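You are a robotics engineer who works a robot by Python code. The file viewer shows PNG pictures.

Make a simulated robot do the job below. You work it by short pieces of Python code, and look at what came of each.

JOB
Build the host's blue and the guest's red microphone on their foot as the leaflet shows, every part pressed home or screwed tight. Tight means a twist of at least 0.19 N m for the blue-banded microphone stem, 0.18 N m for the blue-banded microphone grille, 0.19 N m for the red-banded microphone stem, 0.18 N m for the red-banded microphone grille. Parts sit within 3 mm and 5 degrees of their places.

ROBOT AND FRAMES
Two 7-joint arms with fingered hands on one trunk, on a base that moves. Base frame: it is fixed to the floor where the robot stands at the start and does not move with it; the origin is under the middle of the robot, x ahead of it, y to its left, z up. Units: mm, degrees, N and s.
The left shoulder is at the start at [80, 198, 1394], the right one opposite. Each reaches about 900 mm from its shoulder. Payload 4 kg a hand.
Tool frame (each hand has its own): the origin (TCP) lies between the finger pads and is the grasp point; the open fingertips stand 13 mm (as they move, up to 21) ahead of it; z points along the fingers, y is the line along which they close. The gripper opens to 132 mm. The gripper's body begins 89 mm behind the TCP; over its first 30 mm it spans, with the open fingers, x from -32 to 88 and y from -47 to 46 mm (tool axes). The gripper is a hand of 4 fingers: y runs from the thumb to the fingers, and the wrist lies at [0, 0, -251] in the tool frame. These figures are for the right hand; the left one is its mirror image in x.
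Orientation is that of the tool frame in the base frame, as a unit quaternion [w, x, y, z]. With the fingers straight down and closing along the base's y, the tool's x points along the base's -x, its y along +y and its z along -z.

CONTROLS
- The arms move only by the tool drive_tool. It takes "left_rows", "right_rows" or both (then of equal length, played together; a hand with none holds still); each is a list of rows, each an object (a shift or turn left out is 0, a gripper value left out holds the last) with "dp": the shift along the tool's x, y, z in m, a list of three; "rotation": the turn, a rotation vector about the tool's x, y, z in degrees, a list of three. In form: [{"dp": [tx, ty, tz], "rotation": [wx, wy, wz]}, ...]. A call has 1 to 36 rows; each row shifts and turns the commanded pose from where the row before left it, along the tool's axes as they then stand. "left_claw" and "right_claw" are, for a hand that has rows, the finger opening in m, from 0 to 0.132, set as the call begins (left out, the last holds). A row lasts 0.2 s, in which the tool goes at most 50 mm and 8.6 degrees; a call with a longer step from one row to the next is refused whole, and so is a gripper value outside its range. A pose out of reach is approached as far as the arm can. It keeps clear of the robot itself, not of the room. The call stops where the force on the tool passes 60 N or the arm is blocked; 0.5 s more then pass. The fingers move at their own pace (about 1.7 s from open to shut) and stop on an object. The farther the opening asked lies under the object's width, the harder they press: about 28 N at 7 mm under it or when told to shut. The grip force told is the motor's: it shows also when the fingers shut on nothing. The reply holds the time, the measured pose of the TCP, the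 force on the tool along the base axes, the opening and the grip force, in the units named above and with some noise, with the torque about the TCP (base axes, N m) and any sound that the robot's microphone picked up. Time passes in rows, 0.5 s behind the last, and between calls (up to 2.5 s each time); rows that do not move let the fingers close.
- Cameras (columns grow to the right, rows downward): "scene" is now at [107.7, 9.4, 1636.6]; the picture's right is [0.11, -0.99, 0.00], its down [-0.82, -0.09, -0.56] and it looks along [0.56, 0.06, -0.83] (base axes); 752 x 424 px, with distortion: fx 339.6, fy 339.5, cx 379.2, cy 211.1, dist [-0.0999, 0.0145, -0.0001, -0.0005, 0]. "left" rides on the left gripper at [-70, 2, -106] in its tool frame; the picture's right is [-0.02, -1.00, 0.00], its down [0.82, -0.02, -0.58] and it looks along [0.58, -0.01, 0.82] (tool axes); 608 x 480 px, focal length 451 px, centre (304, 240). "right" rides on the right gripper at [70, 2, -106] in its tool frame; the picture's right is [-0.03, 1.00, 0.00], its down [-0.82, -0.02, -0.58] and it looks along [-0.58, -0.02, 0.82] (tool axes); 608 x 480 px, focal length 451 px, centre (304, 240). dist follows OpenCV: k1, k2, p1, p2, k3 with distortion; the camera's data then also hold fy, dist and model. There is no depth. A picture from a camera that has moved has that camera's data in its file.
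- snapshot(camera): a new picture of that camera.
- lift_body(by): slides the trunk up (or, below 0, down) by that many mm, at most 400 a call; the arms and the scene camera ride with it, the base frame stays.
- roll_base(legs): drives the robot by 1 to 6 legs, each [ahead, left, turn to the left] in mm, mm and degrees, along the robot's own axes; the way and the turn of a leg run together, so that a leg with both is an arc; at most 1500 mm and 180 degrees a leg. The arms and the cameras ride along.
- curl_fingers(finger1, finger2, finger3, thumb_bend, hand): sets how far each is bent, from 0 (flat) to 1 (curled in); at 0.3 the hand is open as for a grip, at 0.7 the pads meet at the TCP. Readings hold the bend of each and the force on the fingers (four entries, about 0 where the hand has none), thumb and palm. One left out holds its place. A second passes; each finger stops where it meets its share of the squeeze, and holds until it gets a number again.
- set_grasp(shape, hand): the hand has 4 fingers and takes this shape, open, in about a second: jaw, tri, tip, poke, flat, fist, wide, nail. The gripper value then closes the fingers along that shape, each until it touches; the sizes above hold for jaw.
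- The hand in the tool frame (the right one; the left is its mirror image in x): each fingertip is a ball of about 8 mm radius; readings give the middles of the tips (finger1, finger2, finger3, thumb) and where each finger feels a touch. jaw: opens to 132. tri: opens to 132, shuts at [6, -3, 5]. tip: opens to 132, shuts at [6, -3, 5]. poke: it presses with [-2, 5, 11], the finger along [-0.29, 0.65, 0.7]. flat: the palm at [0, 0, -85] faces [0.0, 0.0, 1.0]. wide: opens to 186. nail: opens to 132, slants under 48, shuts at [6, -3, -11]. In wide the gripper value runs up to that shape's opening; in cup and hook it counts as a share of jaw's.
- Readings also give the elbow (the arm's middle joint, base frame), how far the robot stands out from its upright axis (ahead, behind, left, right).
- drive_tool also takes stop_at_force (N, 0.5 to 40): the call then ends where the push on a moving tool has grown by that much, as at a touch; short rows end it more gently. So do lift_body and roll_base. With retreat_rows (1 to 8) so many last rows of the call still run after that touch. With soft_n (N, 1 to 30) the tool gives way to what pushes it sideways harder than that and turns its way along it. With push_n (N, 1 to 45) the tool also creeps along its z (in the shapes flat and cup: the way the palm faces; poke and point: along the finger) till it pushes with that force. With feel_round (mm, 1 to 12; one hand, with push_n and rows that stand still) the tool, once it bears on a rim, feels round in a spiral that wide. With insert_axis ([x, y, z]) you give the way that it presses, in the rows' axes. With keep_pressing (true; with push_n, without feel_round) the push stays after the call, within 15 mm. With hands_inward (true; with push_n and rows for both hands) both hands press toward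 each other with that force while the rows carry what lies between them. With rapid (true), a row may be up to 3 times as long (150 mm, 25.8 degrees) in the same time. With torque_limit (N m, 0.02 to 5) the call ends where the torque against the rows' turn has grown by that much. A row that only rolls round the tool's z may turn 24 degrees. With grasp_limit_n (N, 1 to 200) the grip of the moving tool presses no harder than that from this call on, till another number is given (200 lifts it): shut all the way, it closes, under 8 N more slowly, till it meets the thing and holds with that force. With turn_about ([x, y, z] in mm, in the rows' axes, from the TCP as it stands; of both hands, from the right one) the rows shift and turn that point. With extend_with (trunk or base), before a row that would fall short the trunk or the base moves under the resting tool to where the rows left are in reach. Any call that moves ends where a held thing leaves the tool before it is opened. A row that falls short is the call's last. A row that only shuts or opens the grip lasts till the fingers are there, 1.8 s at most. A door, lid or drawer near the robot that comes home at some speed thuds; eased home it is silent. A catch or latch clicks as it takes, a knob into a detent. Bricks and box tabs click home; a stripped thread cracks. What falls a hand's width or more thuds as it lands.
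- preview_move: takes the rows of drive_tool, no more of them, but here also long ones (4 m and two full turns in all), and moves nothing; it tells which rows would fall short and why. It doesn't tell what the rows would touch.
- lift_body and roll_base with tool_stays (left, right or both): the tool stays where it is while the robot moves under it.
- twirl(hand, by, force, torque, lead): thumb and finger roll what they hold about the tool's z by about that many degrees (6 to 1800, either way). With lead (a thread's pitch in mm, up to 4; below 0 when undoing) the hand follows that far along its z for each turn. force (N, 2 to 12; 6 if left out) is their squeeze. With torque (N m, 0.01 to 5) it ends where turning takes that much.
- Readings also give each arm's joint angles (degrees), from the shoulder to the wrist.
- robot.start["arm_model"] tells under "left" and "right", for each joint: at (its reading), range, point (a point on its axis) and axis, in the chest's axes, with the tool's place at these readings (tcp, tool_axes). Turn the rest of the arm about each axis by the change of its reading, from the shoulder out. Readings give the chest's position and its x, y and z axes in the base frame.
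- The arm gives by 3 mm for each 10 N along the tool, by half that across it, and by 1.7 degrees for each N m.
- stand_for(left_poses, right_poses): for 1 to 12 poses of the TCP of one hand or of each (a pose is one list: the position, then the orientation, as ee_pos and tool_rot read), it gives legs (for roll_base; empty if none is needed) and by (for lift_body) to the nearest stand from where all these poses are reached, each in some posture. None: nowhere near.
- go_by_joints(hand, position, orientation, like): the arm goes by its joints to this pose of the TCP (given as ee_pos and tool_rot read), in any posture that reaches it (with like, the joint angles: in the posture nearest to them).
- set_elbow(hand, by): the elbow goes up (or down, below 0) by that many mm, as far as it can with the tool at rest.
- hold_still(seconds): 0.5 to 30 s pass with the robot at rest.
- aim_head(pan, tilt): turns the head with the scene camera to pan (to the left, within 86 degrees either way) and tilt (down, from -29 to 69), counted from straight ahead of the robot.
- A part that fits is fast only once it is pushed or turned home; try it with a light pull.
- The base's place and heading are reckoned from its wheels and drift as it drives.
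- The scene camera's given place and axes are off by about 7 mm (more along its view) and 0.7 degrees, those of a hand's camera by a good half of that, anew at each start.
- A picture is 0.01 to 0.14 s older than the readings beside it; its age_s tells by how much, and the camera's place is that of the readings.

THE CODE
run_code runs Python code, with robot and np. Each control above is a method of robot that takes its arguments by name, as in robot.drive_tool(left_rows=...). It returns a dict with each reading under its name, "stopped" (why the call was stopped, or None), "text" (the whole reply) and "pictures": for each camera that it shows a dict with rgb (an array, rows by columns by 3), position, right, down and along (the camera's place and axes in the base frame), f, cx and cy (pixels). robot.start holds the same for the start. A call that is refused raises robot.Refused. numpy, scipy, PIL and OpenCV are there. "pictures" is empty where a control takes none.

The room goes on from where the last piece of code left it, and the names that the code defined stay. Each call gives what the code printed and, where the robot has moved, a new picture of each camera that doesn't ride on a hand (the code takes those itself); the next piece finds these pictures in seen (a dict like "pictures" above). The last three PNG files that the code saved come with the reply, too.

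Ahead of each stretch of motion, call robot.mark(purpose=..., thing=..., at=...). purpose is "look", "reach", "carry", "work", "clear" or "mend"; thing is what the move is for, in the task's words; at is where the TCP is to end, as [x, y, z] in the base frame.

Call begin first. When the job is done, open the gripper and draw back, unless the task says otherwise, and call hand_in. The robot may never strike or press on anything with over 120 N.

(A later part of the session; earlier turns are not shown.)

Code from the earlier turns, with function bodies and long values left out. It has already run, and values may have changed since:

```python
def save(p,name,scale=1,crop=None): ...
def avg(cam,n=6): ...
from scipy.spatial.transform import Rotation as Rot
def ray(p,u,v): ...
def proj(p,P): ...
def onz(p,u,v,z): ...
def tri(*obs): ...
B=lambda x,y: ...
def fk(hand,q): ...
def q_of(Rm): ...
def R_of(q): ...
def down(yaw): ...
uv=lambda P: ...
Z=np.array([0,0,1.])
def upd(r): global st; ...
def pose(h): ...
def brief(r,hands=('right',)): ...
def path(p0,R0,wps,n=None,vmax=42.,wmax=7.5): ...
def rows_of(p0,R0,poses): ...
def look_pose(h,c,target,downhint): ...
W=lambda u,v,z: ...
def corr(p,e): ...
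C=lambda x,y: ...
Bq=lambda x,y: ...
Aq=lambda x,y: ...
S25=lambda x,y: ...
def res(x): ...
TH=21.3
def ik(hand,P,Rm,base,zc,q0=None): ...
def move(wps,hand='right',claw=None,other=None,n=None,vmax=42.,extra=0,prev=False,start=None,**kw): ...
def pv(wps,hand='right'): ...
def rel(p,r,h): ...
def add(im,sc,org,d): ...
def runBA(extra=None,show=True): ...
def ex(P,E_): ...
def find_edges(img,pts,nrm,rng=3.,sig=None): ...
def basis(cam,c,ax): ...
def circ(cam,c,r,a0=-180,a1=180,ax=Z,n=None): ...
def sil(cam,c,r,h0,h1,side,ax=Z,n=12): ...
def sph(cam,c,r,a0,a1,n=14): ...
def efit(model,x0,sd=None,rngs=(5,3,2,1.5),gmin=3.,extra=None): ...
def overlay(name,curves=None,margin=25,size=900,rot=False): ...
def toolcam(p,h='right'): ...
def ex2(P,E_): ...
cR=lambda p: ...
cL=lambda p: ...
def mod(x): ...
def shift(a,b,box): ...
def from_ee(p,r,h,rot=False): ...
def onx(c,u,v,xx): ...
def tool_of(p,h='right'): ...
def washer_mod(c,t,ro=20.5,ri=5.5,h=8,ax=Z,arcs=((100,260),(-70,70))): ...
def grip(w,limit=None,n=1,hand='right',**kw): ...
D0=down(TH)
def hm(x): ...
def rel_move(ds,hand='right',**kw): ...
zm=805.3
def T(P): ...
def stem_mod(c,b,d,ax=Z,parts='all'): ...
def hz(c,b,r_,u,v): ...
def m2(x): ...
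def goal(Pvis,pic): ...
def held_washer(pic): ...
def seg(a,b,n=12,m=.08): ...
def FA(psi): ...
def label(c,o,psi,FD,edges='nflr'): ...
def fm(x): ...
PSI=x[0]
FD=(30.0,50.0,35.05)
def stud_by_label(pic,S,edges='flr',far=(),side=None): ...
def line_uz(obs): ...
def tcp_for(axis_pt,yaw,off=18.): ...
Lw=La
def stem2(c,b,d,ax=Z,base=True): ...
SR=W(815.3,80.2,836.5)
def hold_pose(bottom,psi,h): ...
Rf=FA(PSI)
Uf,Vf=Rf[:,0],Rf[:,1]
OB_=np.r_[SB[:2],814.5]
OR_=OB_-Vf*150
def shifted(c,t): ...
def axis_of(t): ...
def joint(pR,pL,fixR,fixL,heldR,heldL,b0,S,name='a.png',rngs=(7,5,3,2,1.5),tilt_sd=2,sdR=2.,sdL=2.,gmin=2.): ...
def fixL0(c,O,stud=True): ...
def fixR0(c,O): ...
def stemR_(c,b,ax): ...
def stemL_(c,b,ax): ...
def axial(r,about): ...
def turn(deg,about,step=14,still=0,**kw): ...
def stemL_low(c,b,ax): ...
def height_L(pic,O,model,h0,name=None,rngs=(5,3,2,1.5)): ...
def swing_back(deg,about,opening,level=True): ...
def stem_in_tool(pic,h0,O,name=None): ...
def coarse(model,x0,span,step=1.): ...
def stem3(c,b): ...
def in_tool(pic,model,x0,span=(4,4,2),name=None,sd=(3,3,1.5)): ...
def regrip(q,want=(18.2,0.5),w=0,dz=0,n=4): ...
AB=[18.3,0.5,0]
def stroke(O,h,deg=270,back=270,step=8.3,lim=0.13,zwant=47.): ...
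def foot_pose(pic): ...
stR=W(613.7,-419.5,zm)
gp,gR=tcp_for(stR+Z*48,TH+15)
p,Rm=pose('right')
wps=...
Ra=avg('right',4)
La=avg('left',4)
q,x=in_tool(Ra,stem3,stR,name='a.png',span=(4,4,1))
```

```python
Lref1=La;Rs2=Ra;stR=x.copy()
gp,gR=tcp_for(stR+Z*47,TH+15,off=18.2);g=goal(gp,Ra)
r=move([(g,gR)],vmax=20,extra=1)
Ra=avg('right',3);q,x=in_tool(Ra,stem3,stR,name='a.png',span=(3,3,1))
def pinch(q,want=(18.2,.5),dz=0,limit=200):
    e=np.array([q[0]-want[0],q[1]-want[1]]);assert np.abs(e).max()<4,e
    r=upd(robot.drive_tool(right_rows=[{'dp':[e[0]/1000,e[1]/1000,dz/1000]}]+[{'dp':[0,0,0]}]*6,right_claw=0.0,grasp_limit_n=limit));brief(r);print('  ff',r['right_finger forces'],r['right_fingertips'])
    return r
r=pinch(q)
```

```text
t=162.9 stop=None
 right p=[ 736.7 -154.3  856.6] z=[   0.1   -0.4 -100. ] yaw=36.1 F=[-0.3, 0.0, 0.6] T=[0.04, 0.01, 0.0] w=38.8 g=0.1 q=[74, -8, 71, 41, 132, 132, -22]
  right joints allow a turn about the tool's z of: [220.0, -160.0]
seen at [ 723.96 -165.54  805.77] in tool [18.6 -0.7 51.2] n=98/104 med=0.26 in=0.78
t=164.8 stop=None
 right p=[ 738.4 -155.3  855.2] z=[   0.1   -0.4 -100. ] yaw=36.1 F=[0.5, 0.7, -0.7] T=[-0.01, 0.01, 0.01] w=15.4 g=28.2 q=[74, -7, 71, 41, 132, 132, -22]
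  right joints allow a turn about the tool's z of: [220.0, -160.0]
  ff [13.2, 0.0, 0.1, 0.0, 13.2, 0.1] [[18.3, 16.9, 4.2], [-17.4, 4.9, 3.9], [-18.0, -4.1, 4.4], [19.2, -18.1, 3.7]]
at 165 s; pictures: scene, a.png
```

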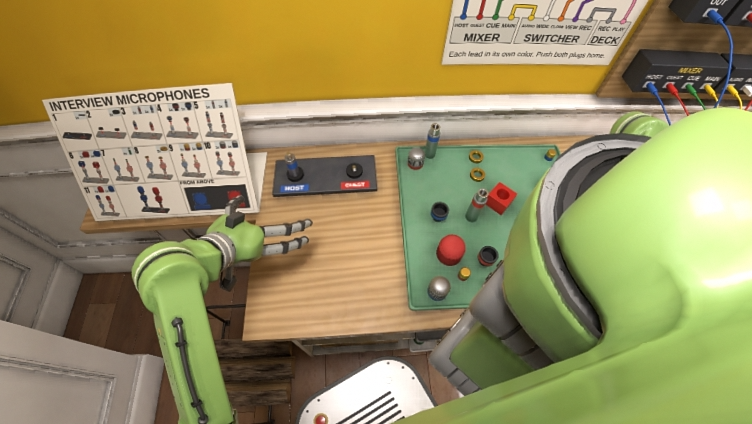

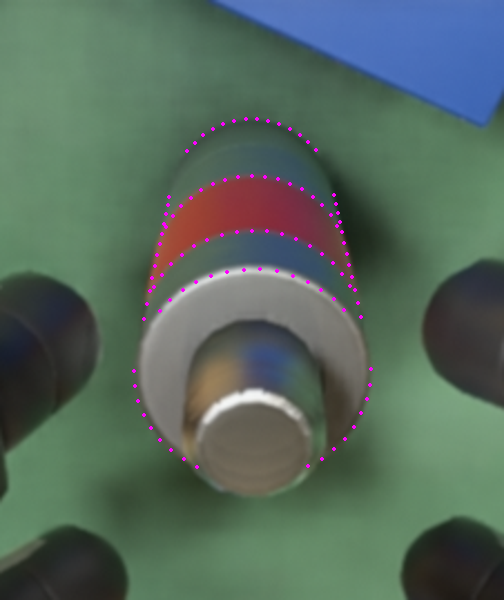

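```python
robot.mark(purpose='carry',thing='red-banded stem onto the GUEST stud',at=hold_pose(SR,200,47)[0].tolist())
p,Rm=pose('right')
wps=[(p+Z*32,Rm),hold_pose(W(625,-405,885),25,47),hold_pose(W(700,-300,897),65,47),hold_pose(W(765,-140,897),120,47),hold_pose(W(805,20,885),178,47),hold_pose(SR+Z*24,200,47),hold_pose(SR+Z*9,200,47)]
p0,R0_=pose('right');print(len(path(p0,R0_,wps)))
move(wps,prev=True)
```

```text
27
every row is in reach
right fingertips at the last pose, as now bent (base frame): [[738.0, 358.0, 898.0], [703.0, 343.0, 898.0], [696.0, 351.0, 898.0], [715.0, 384.0, 898.0]]
at 165 s; pictures: scene
```

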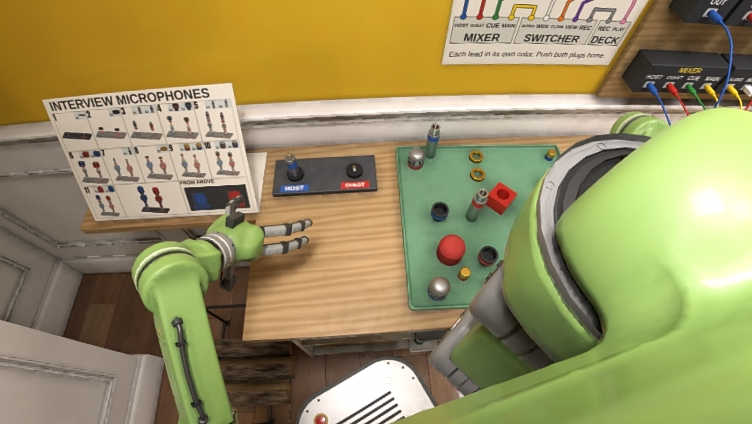

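```python
t=robot.preview_move(right_rows=rows_of(p0,R0_,path(p0,R0_,wps)))['text'];assert t.startswith('every row'),t
r=move(wps,extra=2)
Ra=avg('right',4);La=avg('left',4);save(Ra,'r.png',2);save(La,'l.png',5,(110,90,350,280))
```

```text
t=170.9 stop=None
 right p=[713.7 359.6 901.2] z=[   0.3    0.8 -100. ] yaw=-138.7 F=[0.4, 0.0, -1.1] T=[-0.05, 0.02, 0.06] w=14.9 g=27.7 q=[7, 2, 78, 25, 132, 132, -140]
  right joints allow a turn about the tool's z of: [330.0, -40.0]
at 171 s; pictures: scene, r.png, l.png
```

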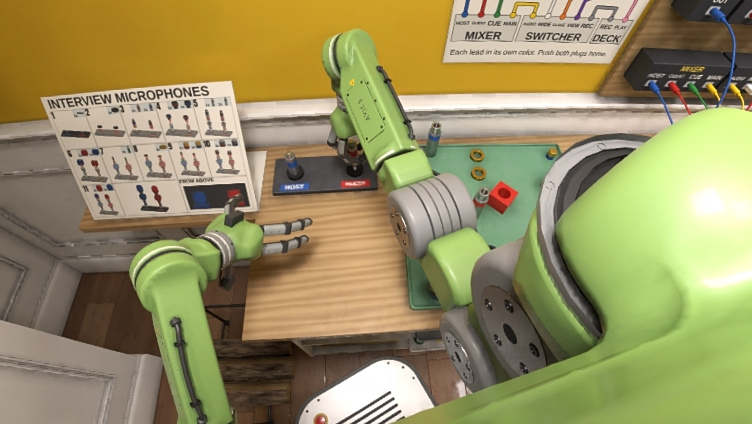

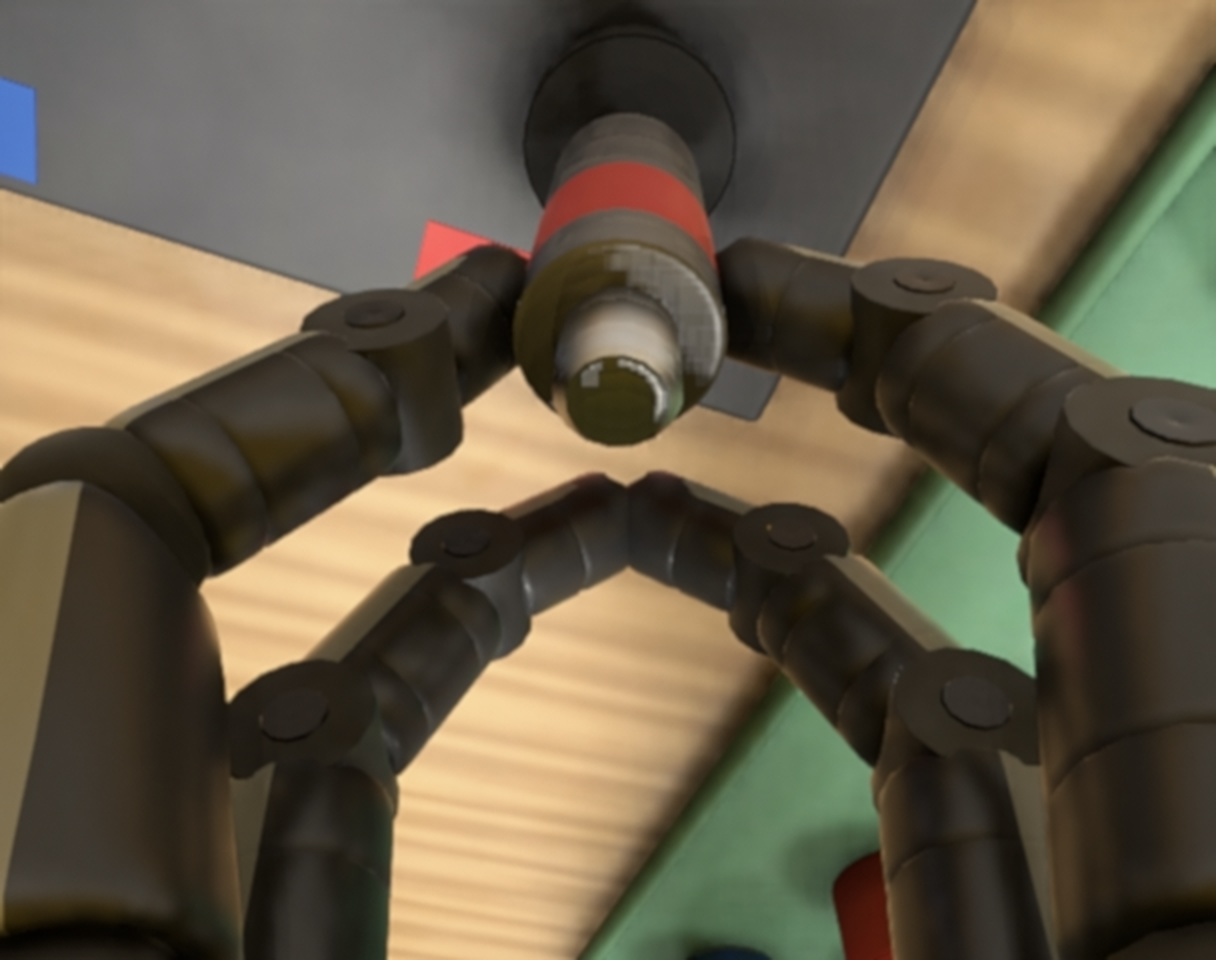

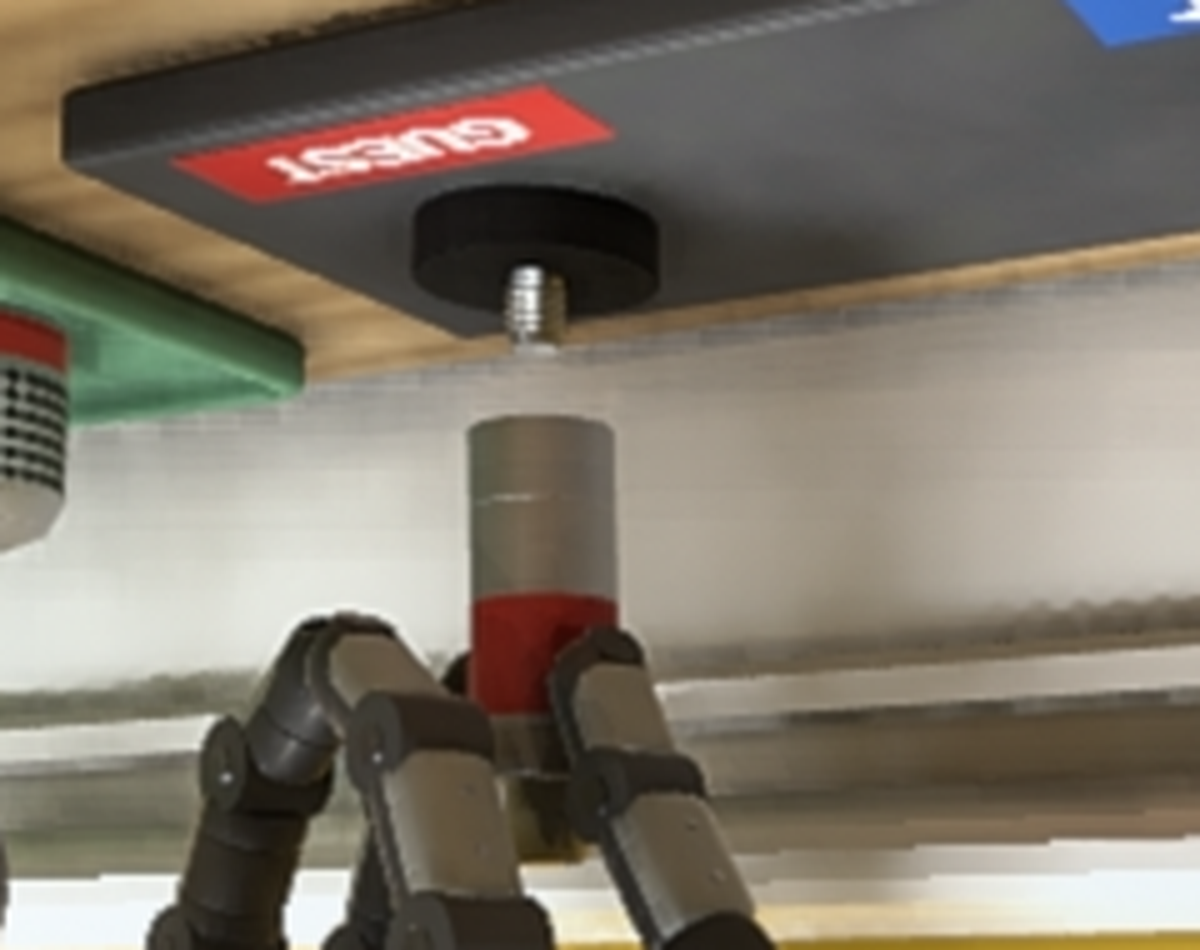

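```python
c0=cL(Lref1)
def m(x):
    c=corr(c0,x[:6]);b=OB_+Z*x[6];r_,hs,b0,b1,rp,ht=x[7:]
    return fixL0(c,OR_)+[(c,circ(c,b,r_,-60,60)),(c,circ(c,b+Z*b0,r_,-60,60)),(c,circ(c,b+Z*b1,r_,-60,60)),(c,circ(c,b+Z*hs,r_,100,135)),(c,circ(c,b+Z*hs,r_,-135,-100)),(c,circ(c,b+Z*ht,rp-1,130,230))]+[(c,sil(c,b,r_,8,57,s,n=25)) for s in(1,-1)]+[(c,sil(c,b,rp,hs+5,ht-4,s,n=8)) for s in(1,-1)]+[(c,circ(c,OB_,20.9,-70,70)),(c,circ(c,OR_,20.9,-70,70))]
t=Rot.from_matrix(np.array([c0['right'],c0['down'],c0['along']]).T).as_matrix().T@np.array([-3.2,2.1,.6])
x=efit(m,[*t,0,0,0,10,12.5,60,30,50,7,76],sd=[2,2,2,.3,.3,.3,.5,.3,1,1,1,.5,2],rngs=(3,2,1.5,1.2),gmin=2);print(x,efit.q);overlay('b.png',size=700)
LC=corr(c0,x[:6])
def cLf(p):
    q=dict(LC);q['rgb']=p['rgb'];return q
```

```text
[ 0.92  2.57 -2.49  0.42  0.2  -0.16 10.06 12.4  59.47 29.63 49.44  6.71 76.51] n=264/277 med=0.13 in=0.92
at 171 s; pictures: b.png
```

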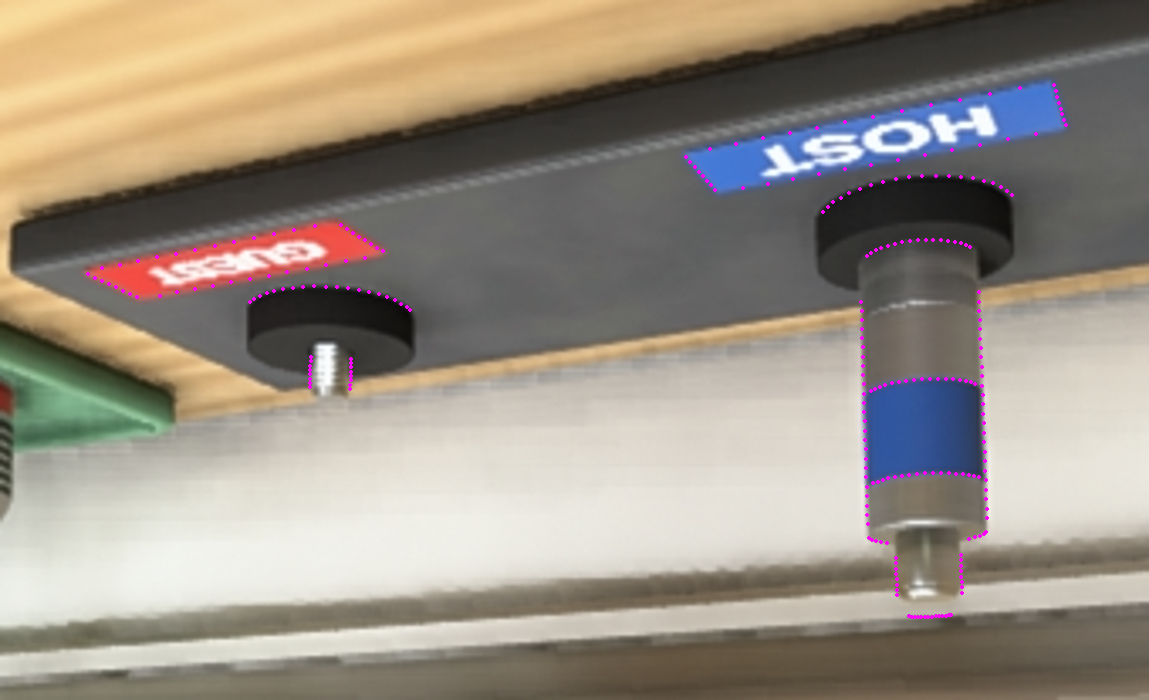

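```python
STM=np.array([12.5,59.4,29.6,49.4]);cL0=cL;cL=cLf
def fixR1(c,O=OR_):
    P=lambda a,b,z=.1:O+Rf@[a,b,z]
    return [(c,seg(P(-30,22),P(-30,35),6)),(c,seg(P(-30,35),P(-42,35),6)),(c,seg(P(-30,115),P(-50,115),8)),(c,seg(P(-30,115),P(-30,121),5)),(c,circ(c,O+Z*10,20.9,50,115)),(c,circ(c,O+Z*10,20.9,-115,-50)),(c,circ(c,O+Z*10,20.9,-40,40))]
def stemL_(c,b,ax): return [(c,circ(c,b,12.45,-60,60,ax=ax)),(c,circ(c,b+ax*STM[2],12.45,-60,60,ax=ax))]+[(c,sil(c,b,12.45,2,32,s,ax=ax,n=16)) for s in(1,-1)]
tp,tR=tool_of(Ra)
d,ax=joint(Ra,La,fixR1,lambda c:fixL0(c,OR_),stemR_,stemL_,tp+tR@[18,0.3,51],OR_,sdL=.7)
```

```text
camR [ 1.57  2.6  -1.14] camL [-0.39  0.65 -0.02] | held rel. to axis (u,v,z): [ 0.93  0.97 36.33] tilt [0.67 1.42] n=307/312 med=0.20 in=0.85
in tool [17.71  1.08 50.4 ]
at 171 s; pictures: a.png
```

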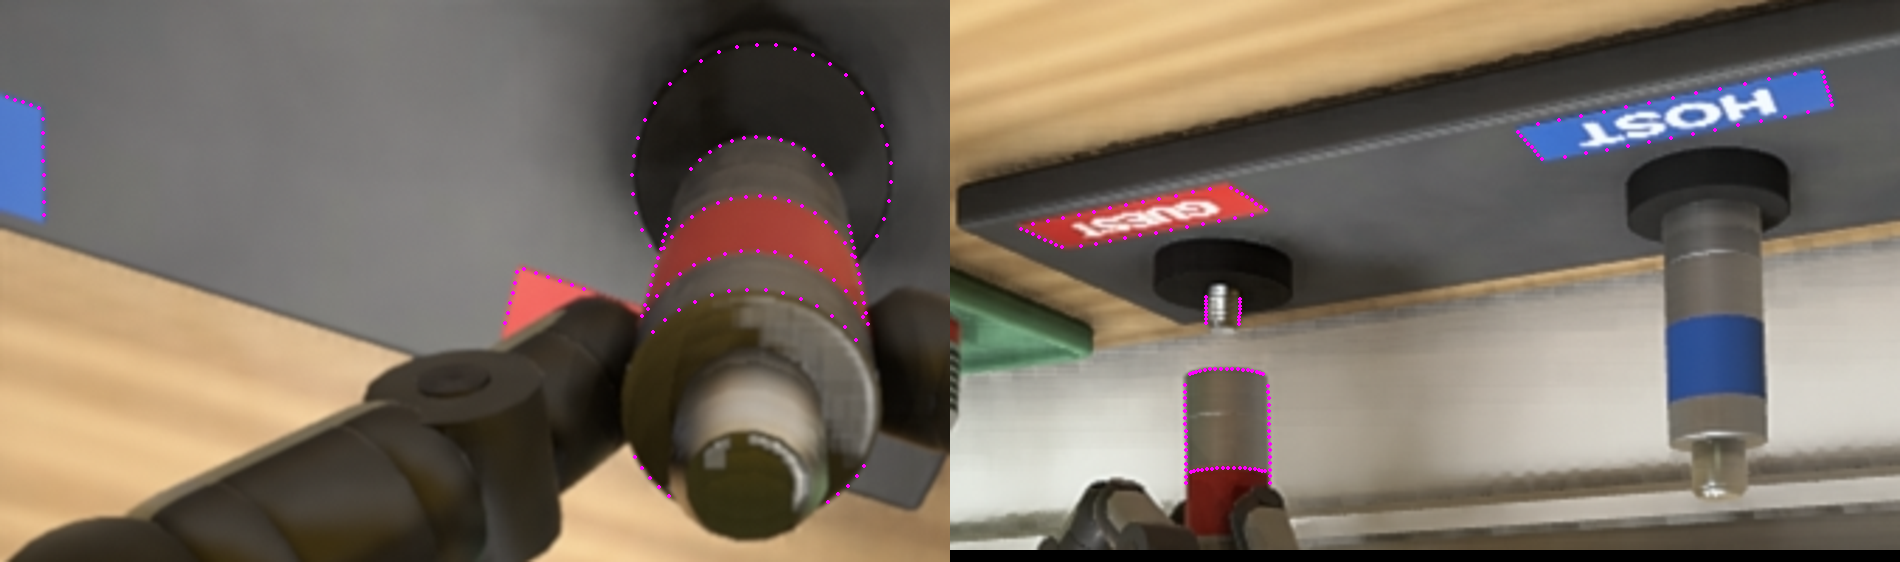

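```python
dd=-d*[1,1,0]
r=rel_move([dd-Z*4,-Z*4,-Z*4,-Z*3,-Z*3,-Z*3,-Z*3,-Z*2],stop_at_force=5)
Ra=avg('right',4);La=avg('left',4)
tp,tR=tool_of(Ra)
d,ax=joint(Ra,La,fixR1,lambda c:fixL0(c,OR_,False),stemR_,stemL_,tp+tR@[18,.5,50.4]+joint.x[:3],OR_,sdL=.7)
```

```text
t=173.2 stop=stopped in row 8 (right hand): the force on the tool changed by as much as was asked; the commanded pose now lies on the row's line, as far along as the tool got
 right p=[713.8 357.7 881.3] z=[   0.1    0.9 -100. ] yaw=-138.4 F=[0.8, -0.8, 1.0] T=[0.04, 0.0, -0.01] w=14.9 g=28.4 q=[7, 1, 75, 27, 134, 129, -139]
  right joints allow a turn about the tool's z of: [330.0, -40.0] | stopped in row 8 (right hand): the force on the tool changed by as much as was asked; the commanded pose now lies on the row's line, as far along as the tool got
camR [1.29 1.42 0.4 ] camL [-0.05  0.55 -0.07] | held rel. to axis (u,v,z): [-0.75 -0.07 15.14] tilt [3.16 1.  ] n=245/296 med=0.23 in=0.85
in tool [17.63  0.63 51.98]
at 173 s; pictures: scene, a.png
```

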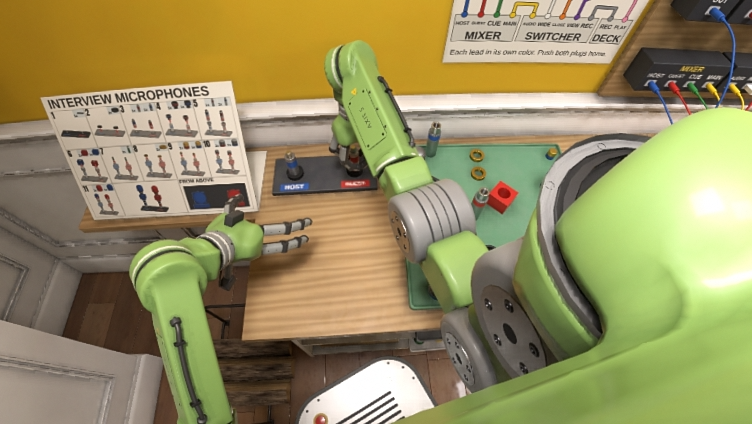

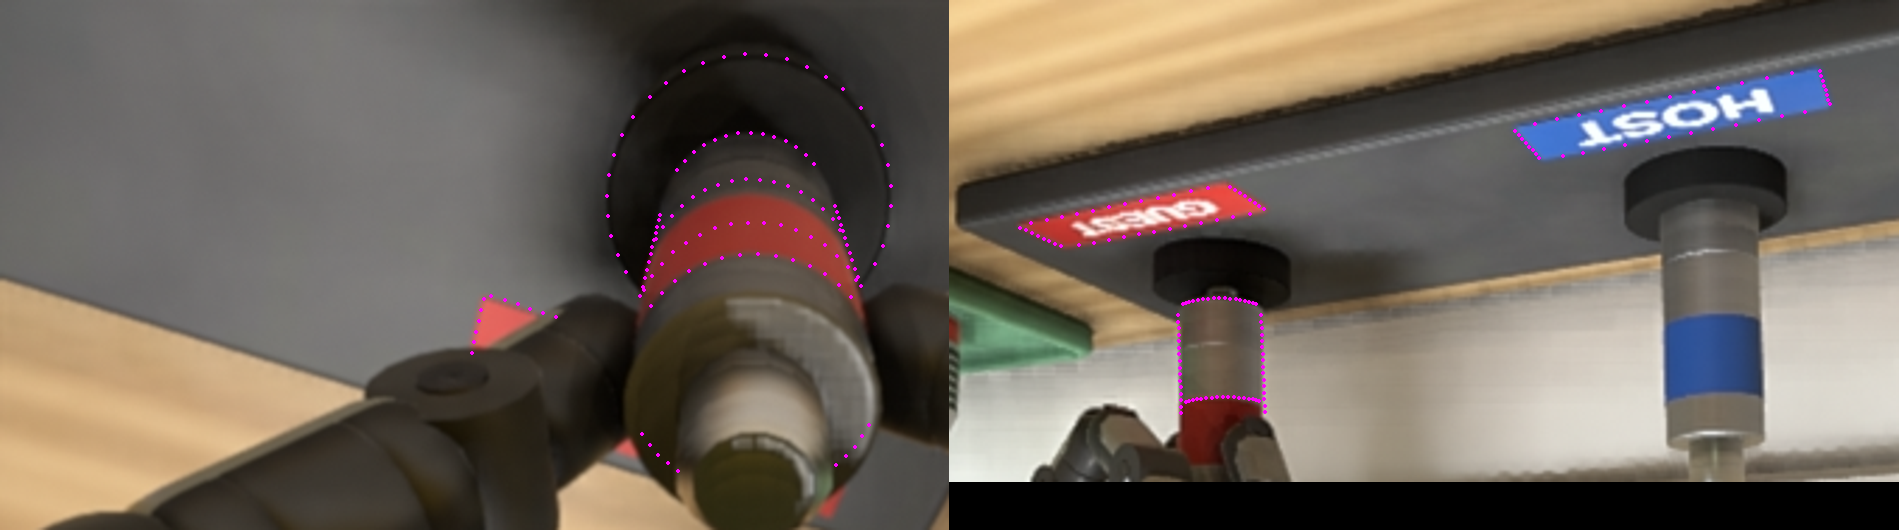

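```python
def stemL_low(c,b,ax): return [(c,circ(c,b,12.45,-60,60,ax=ax)),(c,circ(c,b+ax*STM[2],12.45,-60,60,ax=ax))]+[(c,sil(c,b,12.45,2,28,s,ax=ax,n=12)) for s in(1,-1)]
def height_L(pic,O,model,h0,name=None,rngs=(3,2,1.5)):
    c0=cLf(pic)
    def m(x):
        c=shifted(c0,x[1:4]);return fixL0(c,O,False)+model(c,O+Z*x[0]+Vf*x[4],axis_of([0,x[5]]))
    x=coarse(lambda x:model(c0,O+Z*x[0],Z),[h0],[3],.5)
    x=efit(m,[x[0],0,0,0,0,0],sd=[4,.7,.7,.7,1,1],rngs=rngs,gmin=2);print('height %.2f side %.2f tilt %.2f'%(x[0],x[4],x[5]),'cam',x[1:4],efit.q)
    if name: overlay(name)
    return x[0]
h=height_L(La,OR_,stemL_low,16)
q,x=in_tool(Ra,stem3,OR_+Z*h,span=(4,4,2))
robot.mark(purpose='work',thing='screw in the red-banded stem')
AB=[float(np.clip(q[0],17.5,19)),float(np.clip(q[1],-.5,1)),0]
r=turn(298,AB,step=8.3,push_n=3.5,torque_limit=0.15)
La=avg('left',3);h=height_L(La,OR_,stemL_low,h-1.2);save(La,'l.png',5,(110,90,350,280))
```

```text
height 16.01 side -0.04 tilt 0.07 cam [-0.45  0.45  0.1 ] n=136/138 med=0.16 in=0.87
seen at [728.08 369.11 830.71] in tool [18.17  0.69 50.52] n=101/104 med=0.43 in=0.68
t=180.8 stop=None
 right p=[732.7 351.6 880.3] z=[   0.6    1.1 -100. ] yaw=-77.1 F=[2.1, -1.3, 3.6] T=[0.05, -0.01, 0.0] w=14.9 g=28.1 q=[9, 22, 22, 74, 107, 162, 131]
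  right joints allow a turn about the tool's z of: [40.0, -330.0]
  axial torque 0.033 axis at [729.31 369.47 880.47] [28.1, 0.0, 0.0, 0.0, 26.0, 0.0]
height 14.41 side 0.38 tilt -1.25 cam [-0.22  0.16  0.07] n=136/138 med=0.25 in=0.92
at 181 s; pictures: scene, l.png
```

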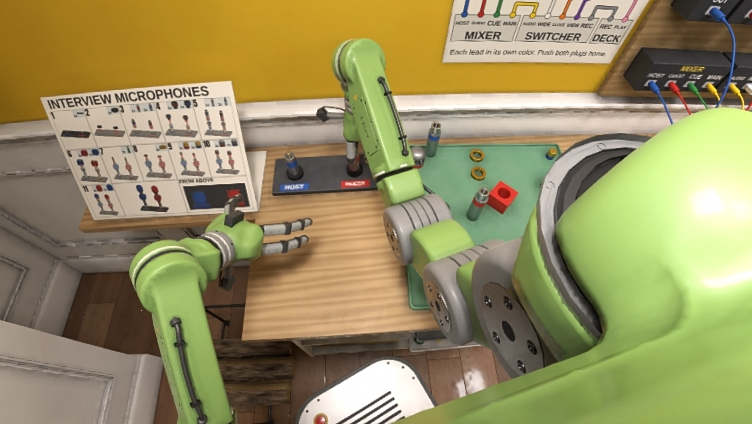

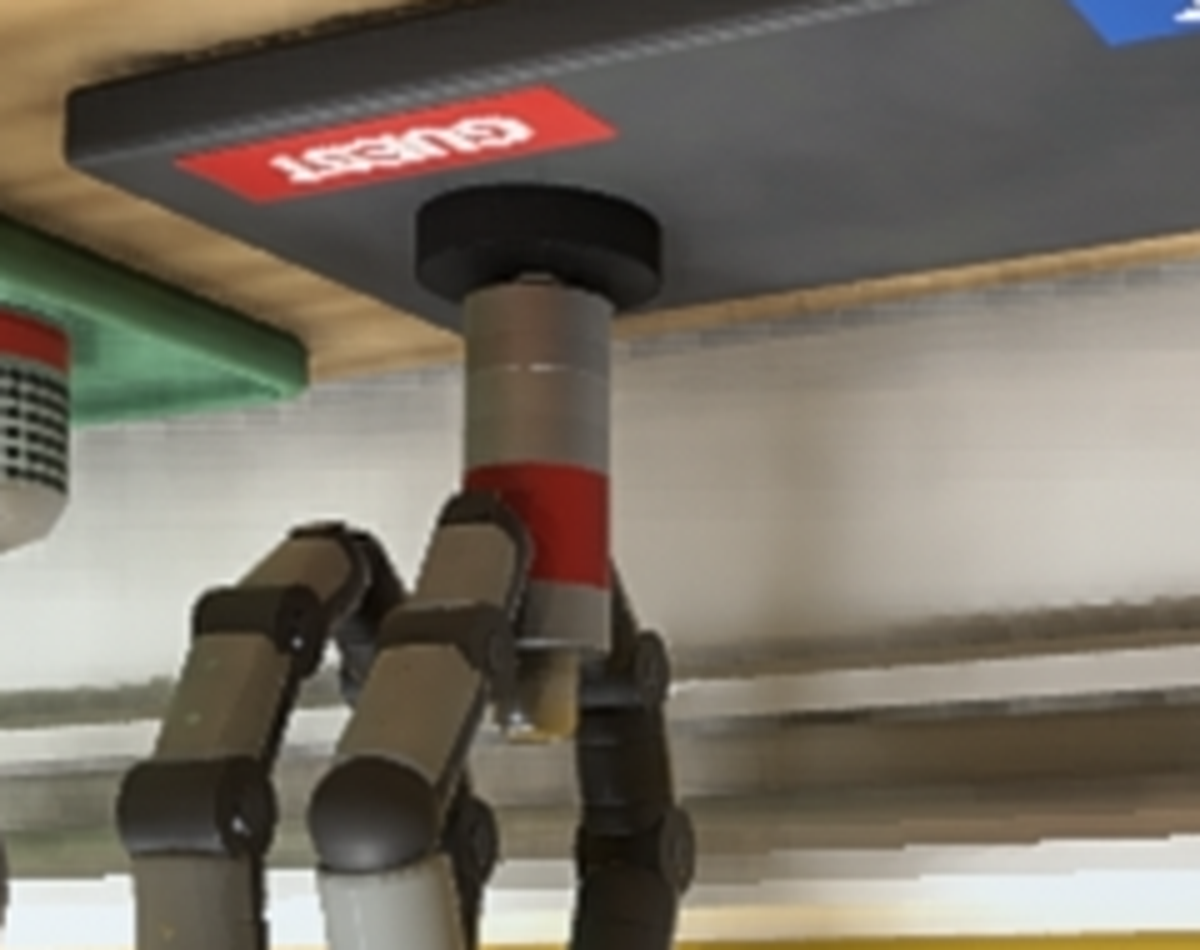

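```python
AB=[18.3,0.5,0]
def level_rot():
    _,Rm=pose('right');z=Rm[:,2];w=np.cross(z,-Z);return np.degrees(Rm.T@w)
def stroke(O,h,deg=295,back=295,step=8.3,lim=0.13,zwant=48.):
    swing_back(back,AB,37)
    pic=avg('right',2);q,x=in_tool(pic,stem3,O+Z*h,name='a.png')
    e=np.array([q[0]-18.2,q[1]-.5])
    if np.abs(e).max()>4: print('off centre',e);return None
    r=upd(robot.drive_tool(right_rows=[{'dp':[e[0]/1000,e[1]/1000,float(np.clip(q[2]-zwant,-3,3))/1000],'rotation':(level_rot()*.7).tolist()}]+[{'dp':[0,0,0]}]*7,right_claw=0.0))
    if min(r['right_finger forces'][0],r['right_finger forces'][4])<10: r=grip(0)
    print('  ff',r['right_finger forces'])
    return turn(deg,AB,step=step,push_n=2.5,torque_limit=lim)
for i in range(3):
    r=stroke(OR_,h)
    if r is None: break
    La=avg('left',3);h=height_L(La,OR_,stemL_low,h-1.2)
    if r['stopped']: break
save(La,'l.png',5,(110,90,350,280))
```

```text
t=187.2 stop=None
 right p=[711.7 358.7 877.6] z=[   0.6    0.8 -100. ] yaw=-141.4 F=[0.4, 1.4, 0.2] T=[-0.01, 0.03, 0.0] w=37.8 g=0.1 q=[7, 1, 72, 32, 133, 130, -137]
  right joints allow a turn about the tool's z of: [330.0, -40.0]
seen at [729.76 369.62 829.94] in tool [18.32  1.   48.93] n=100/104 med=0.58 in=0.52
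  ff [24.6, 0.0, 0.0, 0.0, 26.0, 0.1]
t=197.6 stop=None
 right p=[732.1 350.4 873.9] z=[   0.2    0.3 -100. ] yaw=-76.9 F=[2.1, 0.6, 2.8] T=[0.05, 0.01, -0.02] w=14.4 g=28.5 q=[9, 21, 23, 73, 111, 158, 135]
  right joints allow a turn about the tool's z of: [40.0, -330.0]
  axial torque 0.020 axis at [728.45 368.34 873.95] [28.2, 0.0, 0.0, 0.1, 26.2, 0.0]
height 12.91 side 0.08 tilt -0.35 cam [-0.48  0.46  0.19] n=133/138 med=0.15 in=0.87
t=203.3 stop=None
 right p=[712.4 357.6 873.4] z=[  -0.4   -0.1 -100. ] yaw=-141.2 F=[0.0, -0.2, 0.1] T=[0.01, -0.04, -0.02] w=36.8 g=0.0 q=[7, 2, 69, 32, 133, 131, -137]
  right joints allow a turn about the tool's z of: [330.0, -40.0]
seen at [728.04 367.52 828.9 ] in tool [18.94  0.24 45.07] n=101/104 med=0.46 in=0.58
t=205.7 stop=None
 right p=[711.8 357.7 875.1] z=[  -0.7   -0.5 -100. ] yaw=-141.3 F=[-2.0, 0.2, -0.5] T=[0.0, 0.03, 0.0] w=11.9 g=28.6 q=[7, 2, 70, 32, 132, 131, -137]
  right joints allow a turn about the tool's z of: [330.0, -40.0]
  tips [[18.7, 16.7, 5.0], [-18.6, 4.3, 3.6], [-17.8, -6.1, 4.2], [17.9, -15.7, 4.6]] ff [24.9, 0.0, 0.0, 0.0, 26.0, 0.1] [('right_touch', [[18.8, 13.2, 4.2], None, None, [18.5, -12.0, 5.1]])]
  ff [24.9, 0.0, 0.0, 0.0, 26.0, 0.1]
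t=213.4 stop=None
 right p=[731.8 351.  873.8] z=[   0.    -0.3 -100. ] yaw=-76.6 F=[0.5, -1.0, 2.5] T=[0.06, 0.03, 0.04] w=12.0 g=28.0 q=[9, 23, 19, 76, 109, 160, 133]
  right joints allow a turn about the tool's z of: [40.0, -330.0]
  axial torque 0.045 axis at [728.05 368.92 873.75] [27.8, 0.0, 0.0, 0.1, 27.4, 0.1]
height 11.79 side 0.33 tilt -1.16 cam [-0.66  0.58  0.22] n=135/138 med=0.18 in=0.95
t=219.5 stop=None
 right p=[714.  358.  872.7] z=[  -0.3    0.1 -100. ] yaw=-141.2 F=[0.3, 0.9, -0.3] T=[0.04, 0.02, -0.01] w=37.0 g=0.1 q=[7, 3, 66, 36, 131, 132, -138]
  right joints allow a turn about the tool's z of: [330.0, -40.0]
seen at [729.62 368.76 825.46] in tool [18.24 -0.26 45.43] n=99/104 med=0.50 in=0.60
  ff [23.9, 0.0, 0.0, 0.1, 23.9, 0.0]
t=229.1 stop=None
 right p=[733.1 351.5 873. ] z=[   0.6    0.1 -100. ] yaw=-76.0 F=[2.2, -0.8, 3.4] T=[0.09, -0.03, 0.02] w=14.4 g=27.6 q=[9, 24, 16, 78, 109, 160, 133]
  right joints allow a turn about the tool's z of: [40.0, -330.0]
  axial torque 0.056 axis at [729.17 369.38 872.99] [28.0, 0.0, 0.0, 0.0, 26.6, 0.0]
height 10.82 side 0.39 tilt -0.97 cam [-0.29  0.33  0.26] n=133/138 med=0.19 in=0.98
at 229 s; pictures: scene, a.png, l.png
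```

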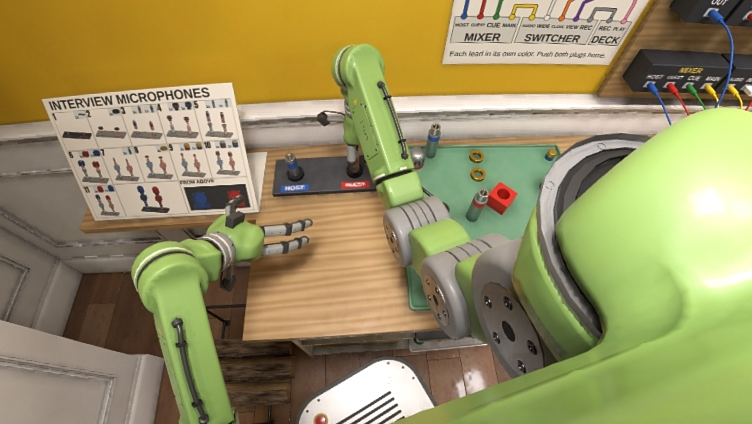

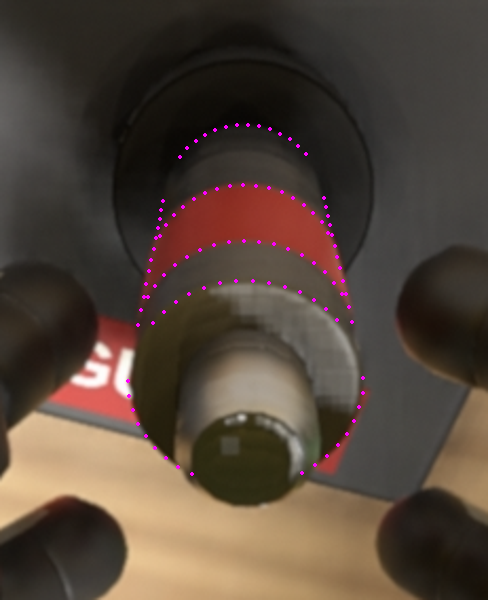

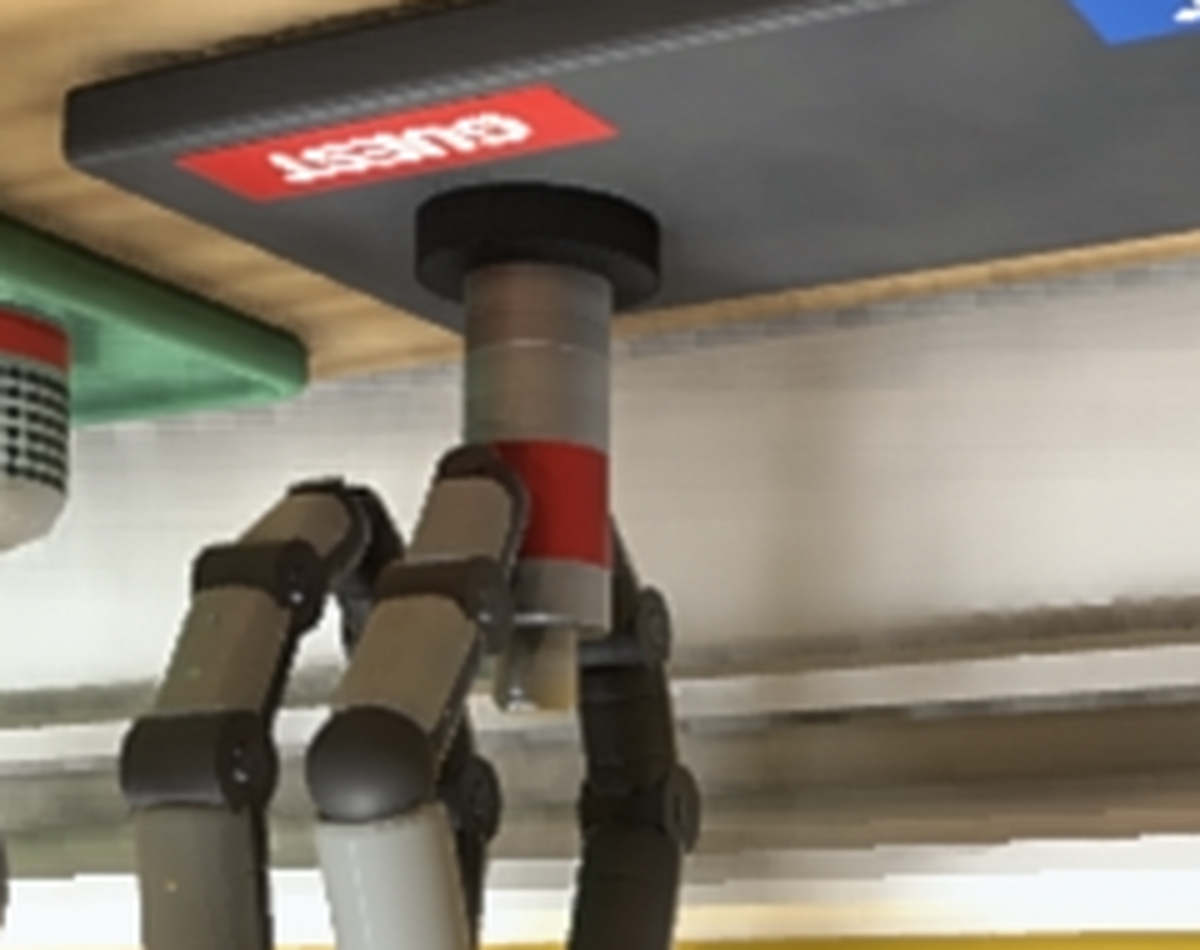

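```python
r=stroke(OR_,h,deg=290,lim=0.13)
La=avg('left',3);h=height_L(La,OR_,stemL_low,10)
```

```text
t=235.1 stop=None
 right p=[712.3 358.7 872.4] z=[   0.3    0.3 -100. ] yaw=-141.1 F=[0.5, 0.1, -0.8] T=[-0.02, -0.01, 0.01] w=37.2 g=0.0 q=[7, 2, 66, 36, 132, 131, -137]
  right joints allow a turn about the tool's z of: [330.0, -40.0]
seen at [728.65 368.55 824.86] in tool [18.59  0.55 45.76] n=104/104 med=0.60 in=0.50
  ff [24.1, 0.0, 0.0, 0.1, 24.8, 0.0]
t=244.7 stop=None
 right p=[734.  352.5 870.6] z=[   0.3   -0.2 -100. ] yaw=-71.3 F=[2.8, -0.2, 3.0] T=[0.07, 0.02, 0.09] w=12.4 g=28.1 q=[9, 24, 17, 76, 112, 157, 130]
  right joints allow a turn about the tool's z of: [40.0, -330.0]
  axial torque 0.138 axis at [728.6  369.99 870.54] [28.1, 0.0, 0.0, 0.0, 25.8, 0.0]
height 9.75 side 0.13 tilt -0.75 cam [-0.58  0.36  0.25] n=134/138 med=0.17 in=0.95
at 245 s; pictures: scene, a.png
```

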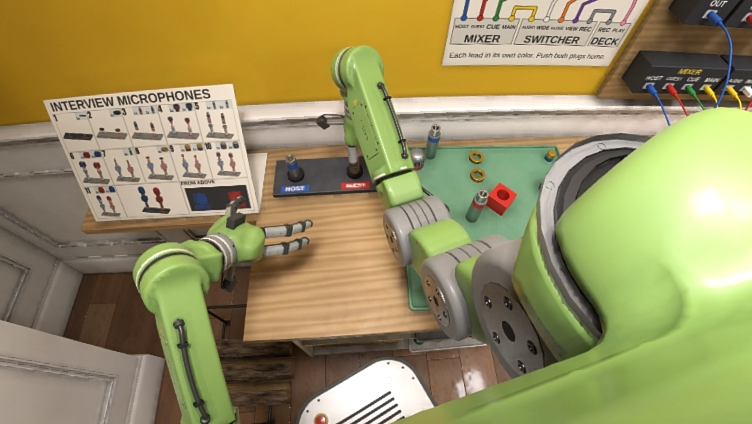

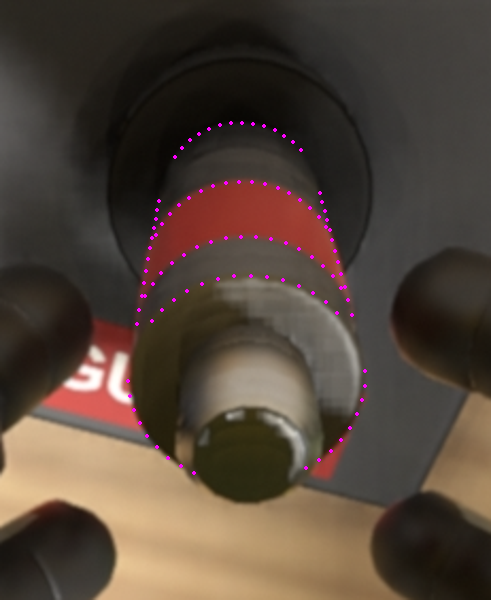

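```python
r=turn(9,AB,step=1.5,still=3,torque_limit=0.25)
```

```text
t=246.6 stop=None
 right p=[730.8 352.3 869.6] z=[   0.2   -0.1 -100. ] yaw=-80.2 F=[0.9, -0.6, 2.7] T=[0.07, 0.02, 0.19] w=12.4 g=28.5 q=[9, 24, 16, 77, 111, 158, 138]
  right joints allow a turn about the tool's z of: [30.0, -340.0]
  axial torque 0.223 axis at [728.17 370.42 869.57] [28.0, 0.0, 0.1, 0.1, 26.5, 0.1]
at 247 s; pictures: scene
```

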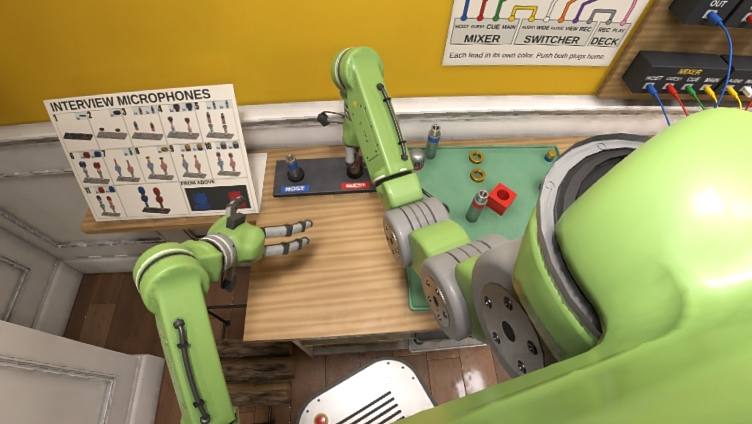

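```python
r=turn(6,AB,step=1.5,still=3,torque_limit=0.2)
```

```text
t=248.5 stop=None
 right p=[729.3 351.9 870.4] z=[   0.1    0.4 -100. ] yaw=-85.9 F=[3.0, 0.3, 4.5] T=[0.06, 0.01, 0.28] w=12.4 g=28.1 q=[9, 24, 15, 78, 110, 159, 144]
  right joints allow a turn about the tool's z of: [30.0, -340.0]
  axial torque 0.322 axis at [728.48 370.19 870.48] [28.7, 0.0, 0.1, 0.0, 26.6, 0.0]
at 248 s; pictures: scene
```

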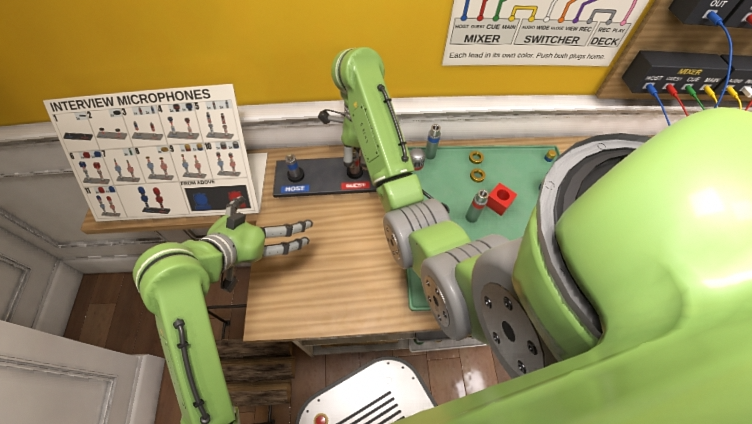

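```python
cupB=W(670,-112,zm);cupR=W(550,-199,zm)
for up in (90,120):
    s_=-Z*up
    seq=[(W(815,80,960),down(TH-60)),(W(740,-40,940),down(TH-10)),(cupB+Z*105,D0),(cupB+Z*33,D0),(cupB+Z*105,D0),(W(780,60,950),D0),(OB_+Z*135,D0),(OB_+Z*100,D0),(W(780,60,950),D0),(W(660,-110,940),D0),(cupR+Z*110,D0),(cupR+Z*33,D0),(cupR+Z*110,D0),(W(660,-110,940),D0)]
    print(up,pv([(p+s_,R_) for p,R_ in seq]))
```

```text
90 every row is in reach
120 every row is in reach
at 248 s; pictures: scene
```

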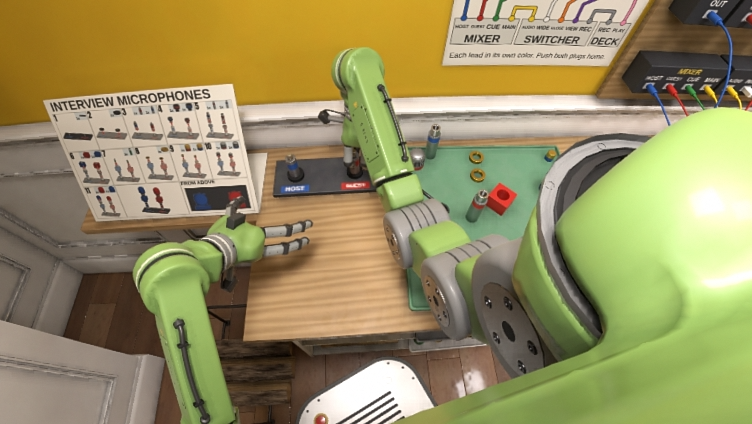

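```python
robot.mark(purpose='clear',thing='red-banded stem')
r=grip(41)
r=upd(robot.lift_body(by=105,tool_stays='left'));brief(r,('left','right'))
robot.mark(purpose='reach',thing='blue cup',at=(cupB+Z*34).tolist())
r=move([(W(740,-30,965),down(TH-15)),(cupB+Z*130,down(TH+70)),(cupB+Z*92,down(TH+75))],extra=2)
Ra=avg('right',4);La=avg('left',4);save(Ra,'r.png',3);save(La,'l.png',3);Lref2=La
```

```text
t=250.0 stop=None
 right p=[729.  351.5 871.2] z=[  -0.     0.3 -100. ] yaw=-86.0 F=[0.5, -0.2, -0.2] T=[0.02, 0.03, 0.03] w=40.9 g=0.0 q=[9, 24, 15, 78, 110, 159, 144]
  right joints allow a turn about the tool's z of: [30.0, -340.0]
  tips [[17.7, 28.8, 4.7], [-18.0, 27.9, 4.7], [-17.0, -28.0, 4.7], [17.7, -29.1, 5.2]] ff [0.1, 0.0, 0.0, 0.0, 0.0, 0.1] []
t=252.3 stop=None
 left p=[487.6 459.3 930. ] z=[ 75.2  -2.7 -65.9] yaw=175.2 F=[0.1, -1.2, -0.2] T=[0.05, -0.02, 0.05] w=131.9 g=0.1 q=[-17, -20, 19, 106, 47, -74, -105]
 right p=[729.5 350.1 973.2] z=[   0.1    0.1 -100. ] yaw=-86.0 F=[0.1, -0.5, -0.5] T=[-0.03, 0.01, -0.02] w=40.5 g=0.1 q=[9, 23, 17, 77, 109, 160, 143]
t=258.1 stop=None
 right p=[664.  139.8 901.9] z=[  -0.6   -0.3 -100. ] yaw=95.9 F=[-0.2, -0.6, 0.5] T=[-0.01, -0.01, 0.0] w=40.5 g=0.0 q=[31, -36, 74, 63, 136, 125, -34]
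  right joints allow a turn about the tool's z of: [220.0, -80.0]
at 258 s; pictures: scene, r.png, l.png
```

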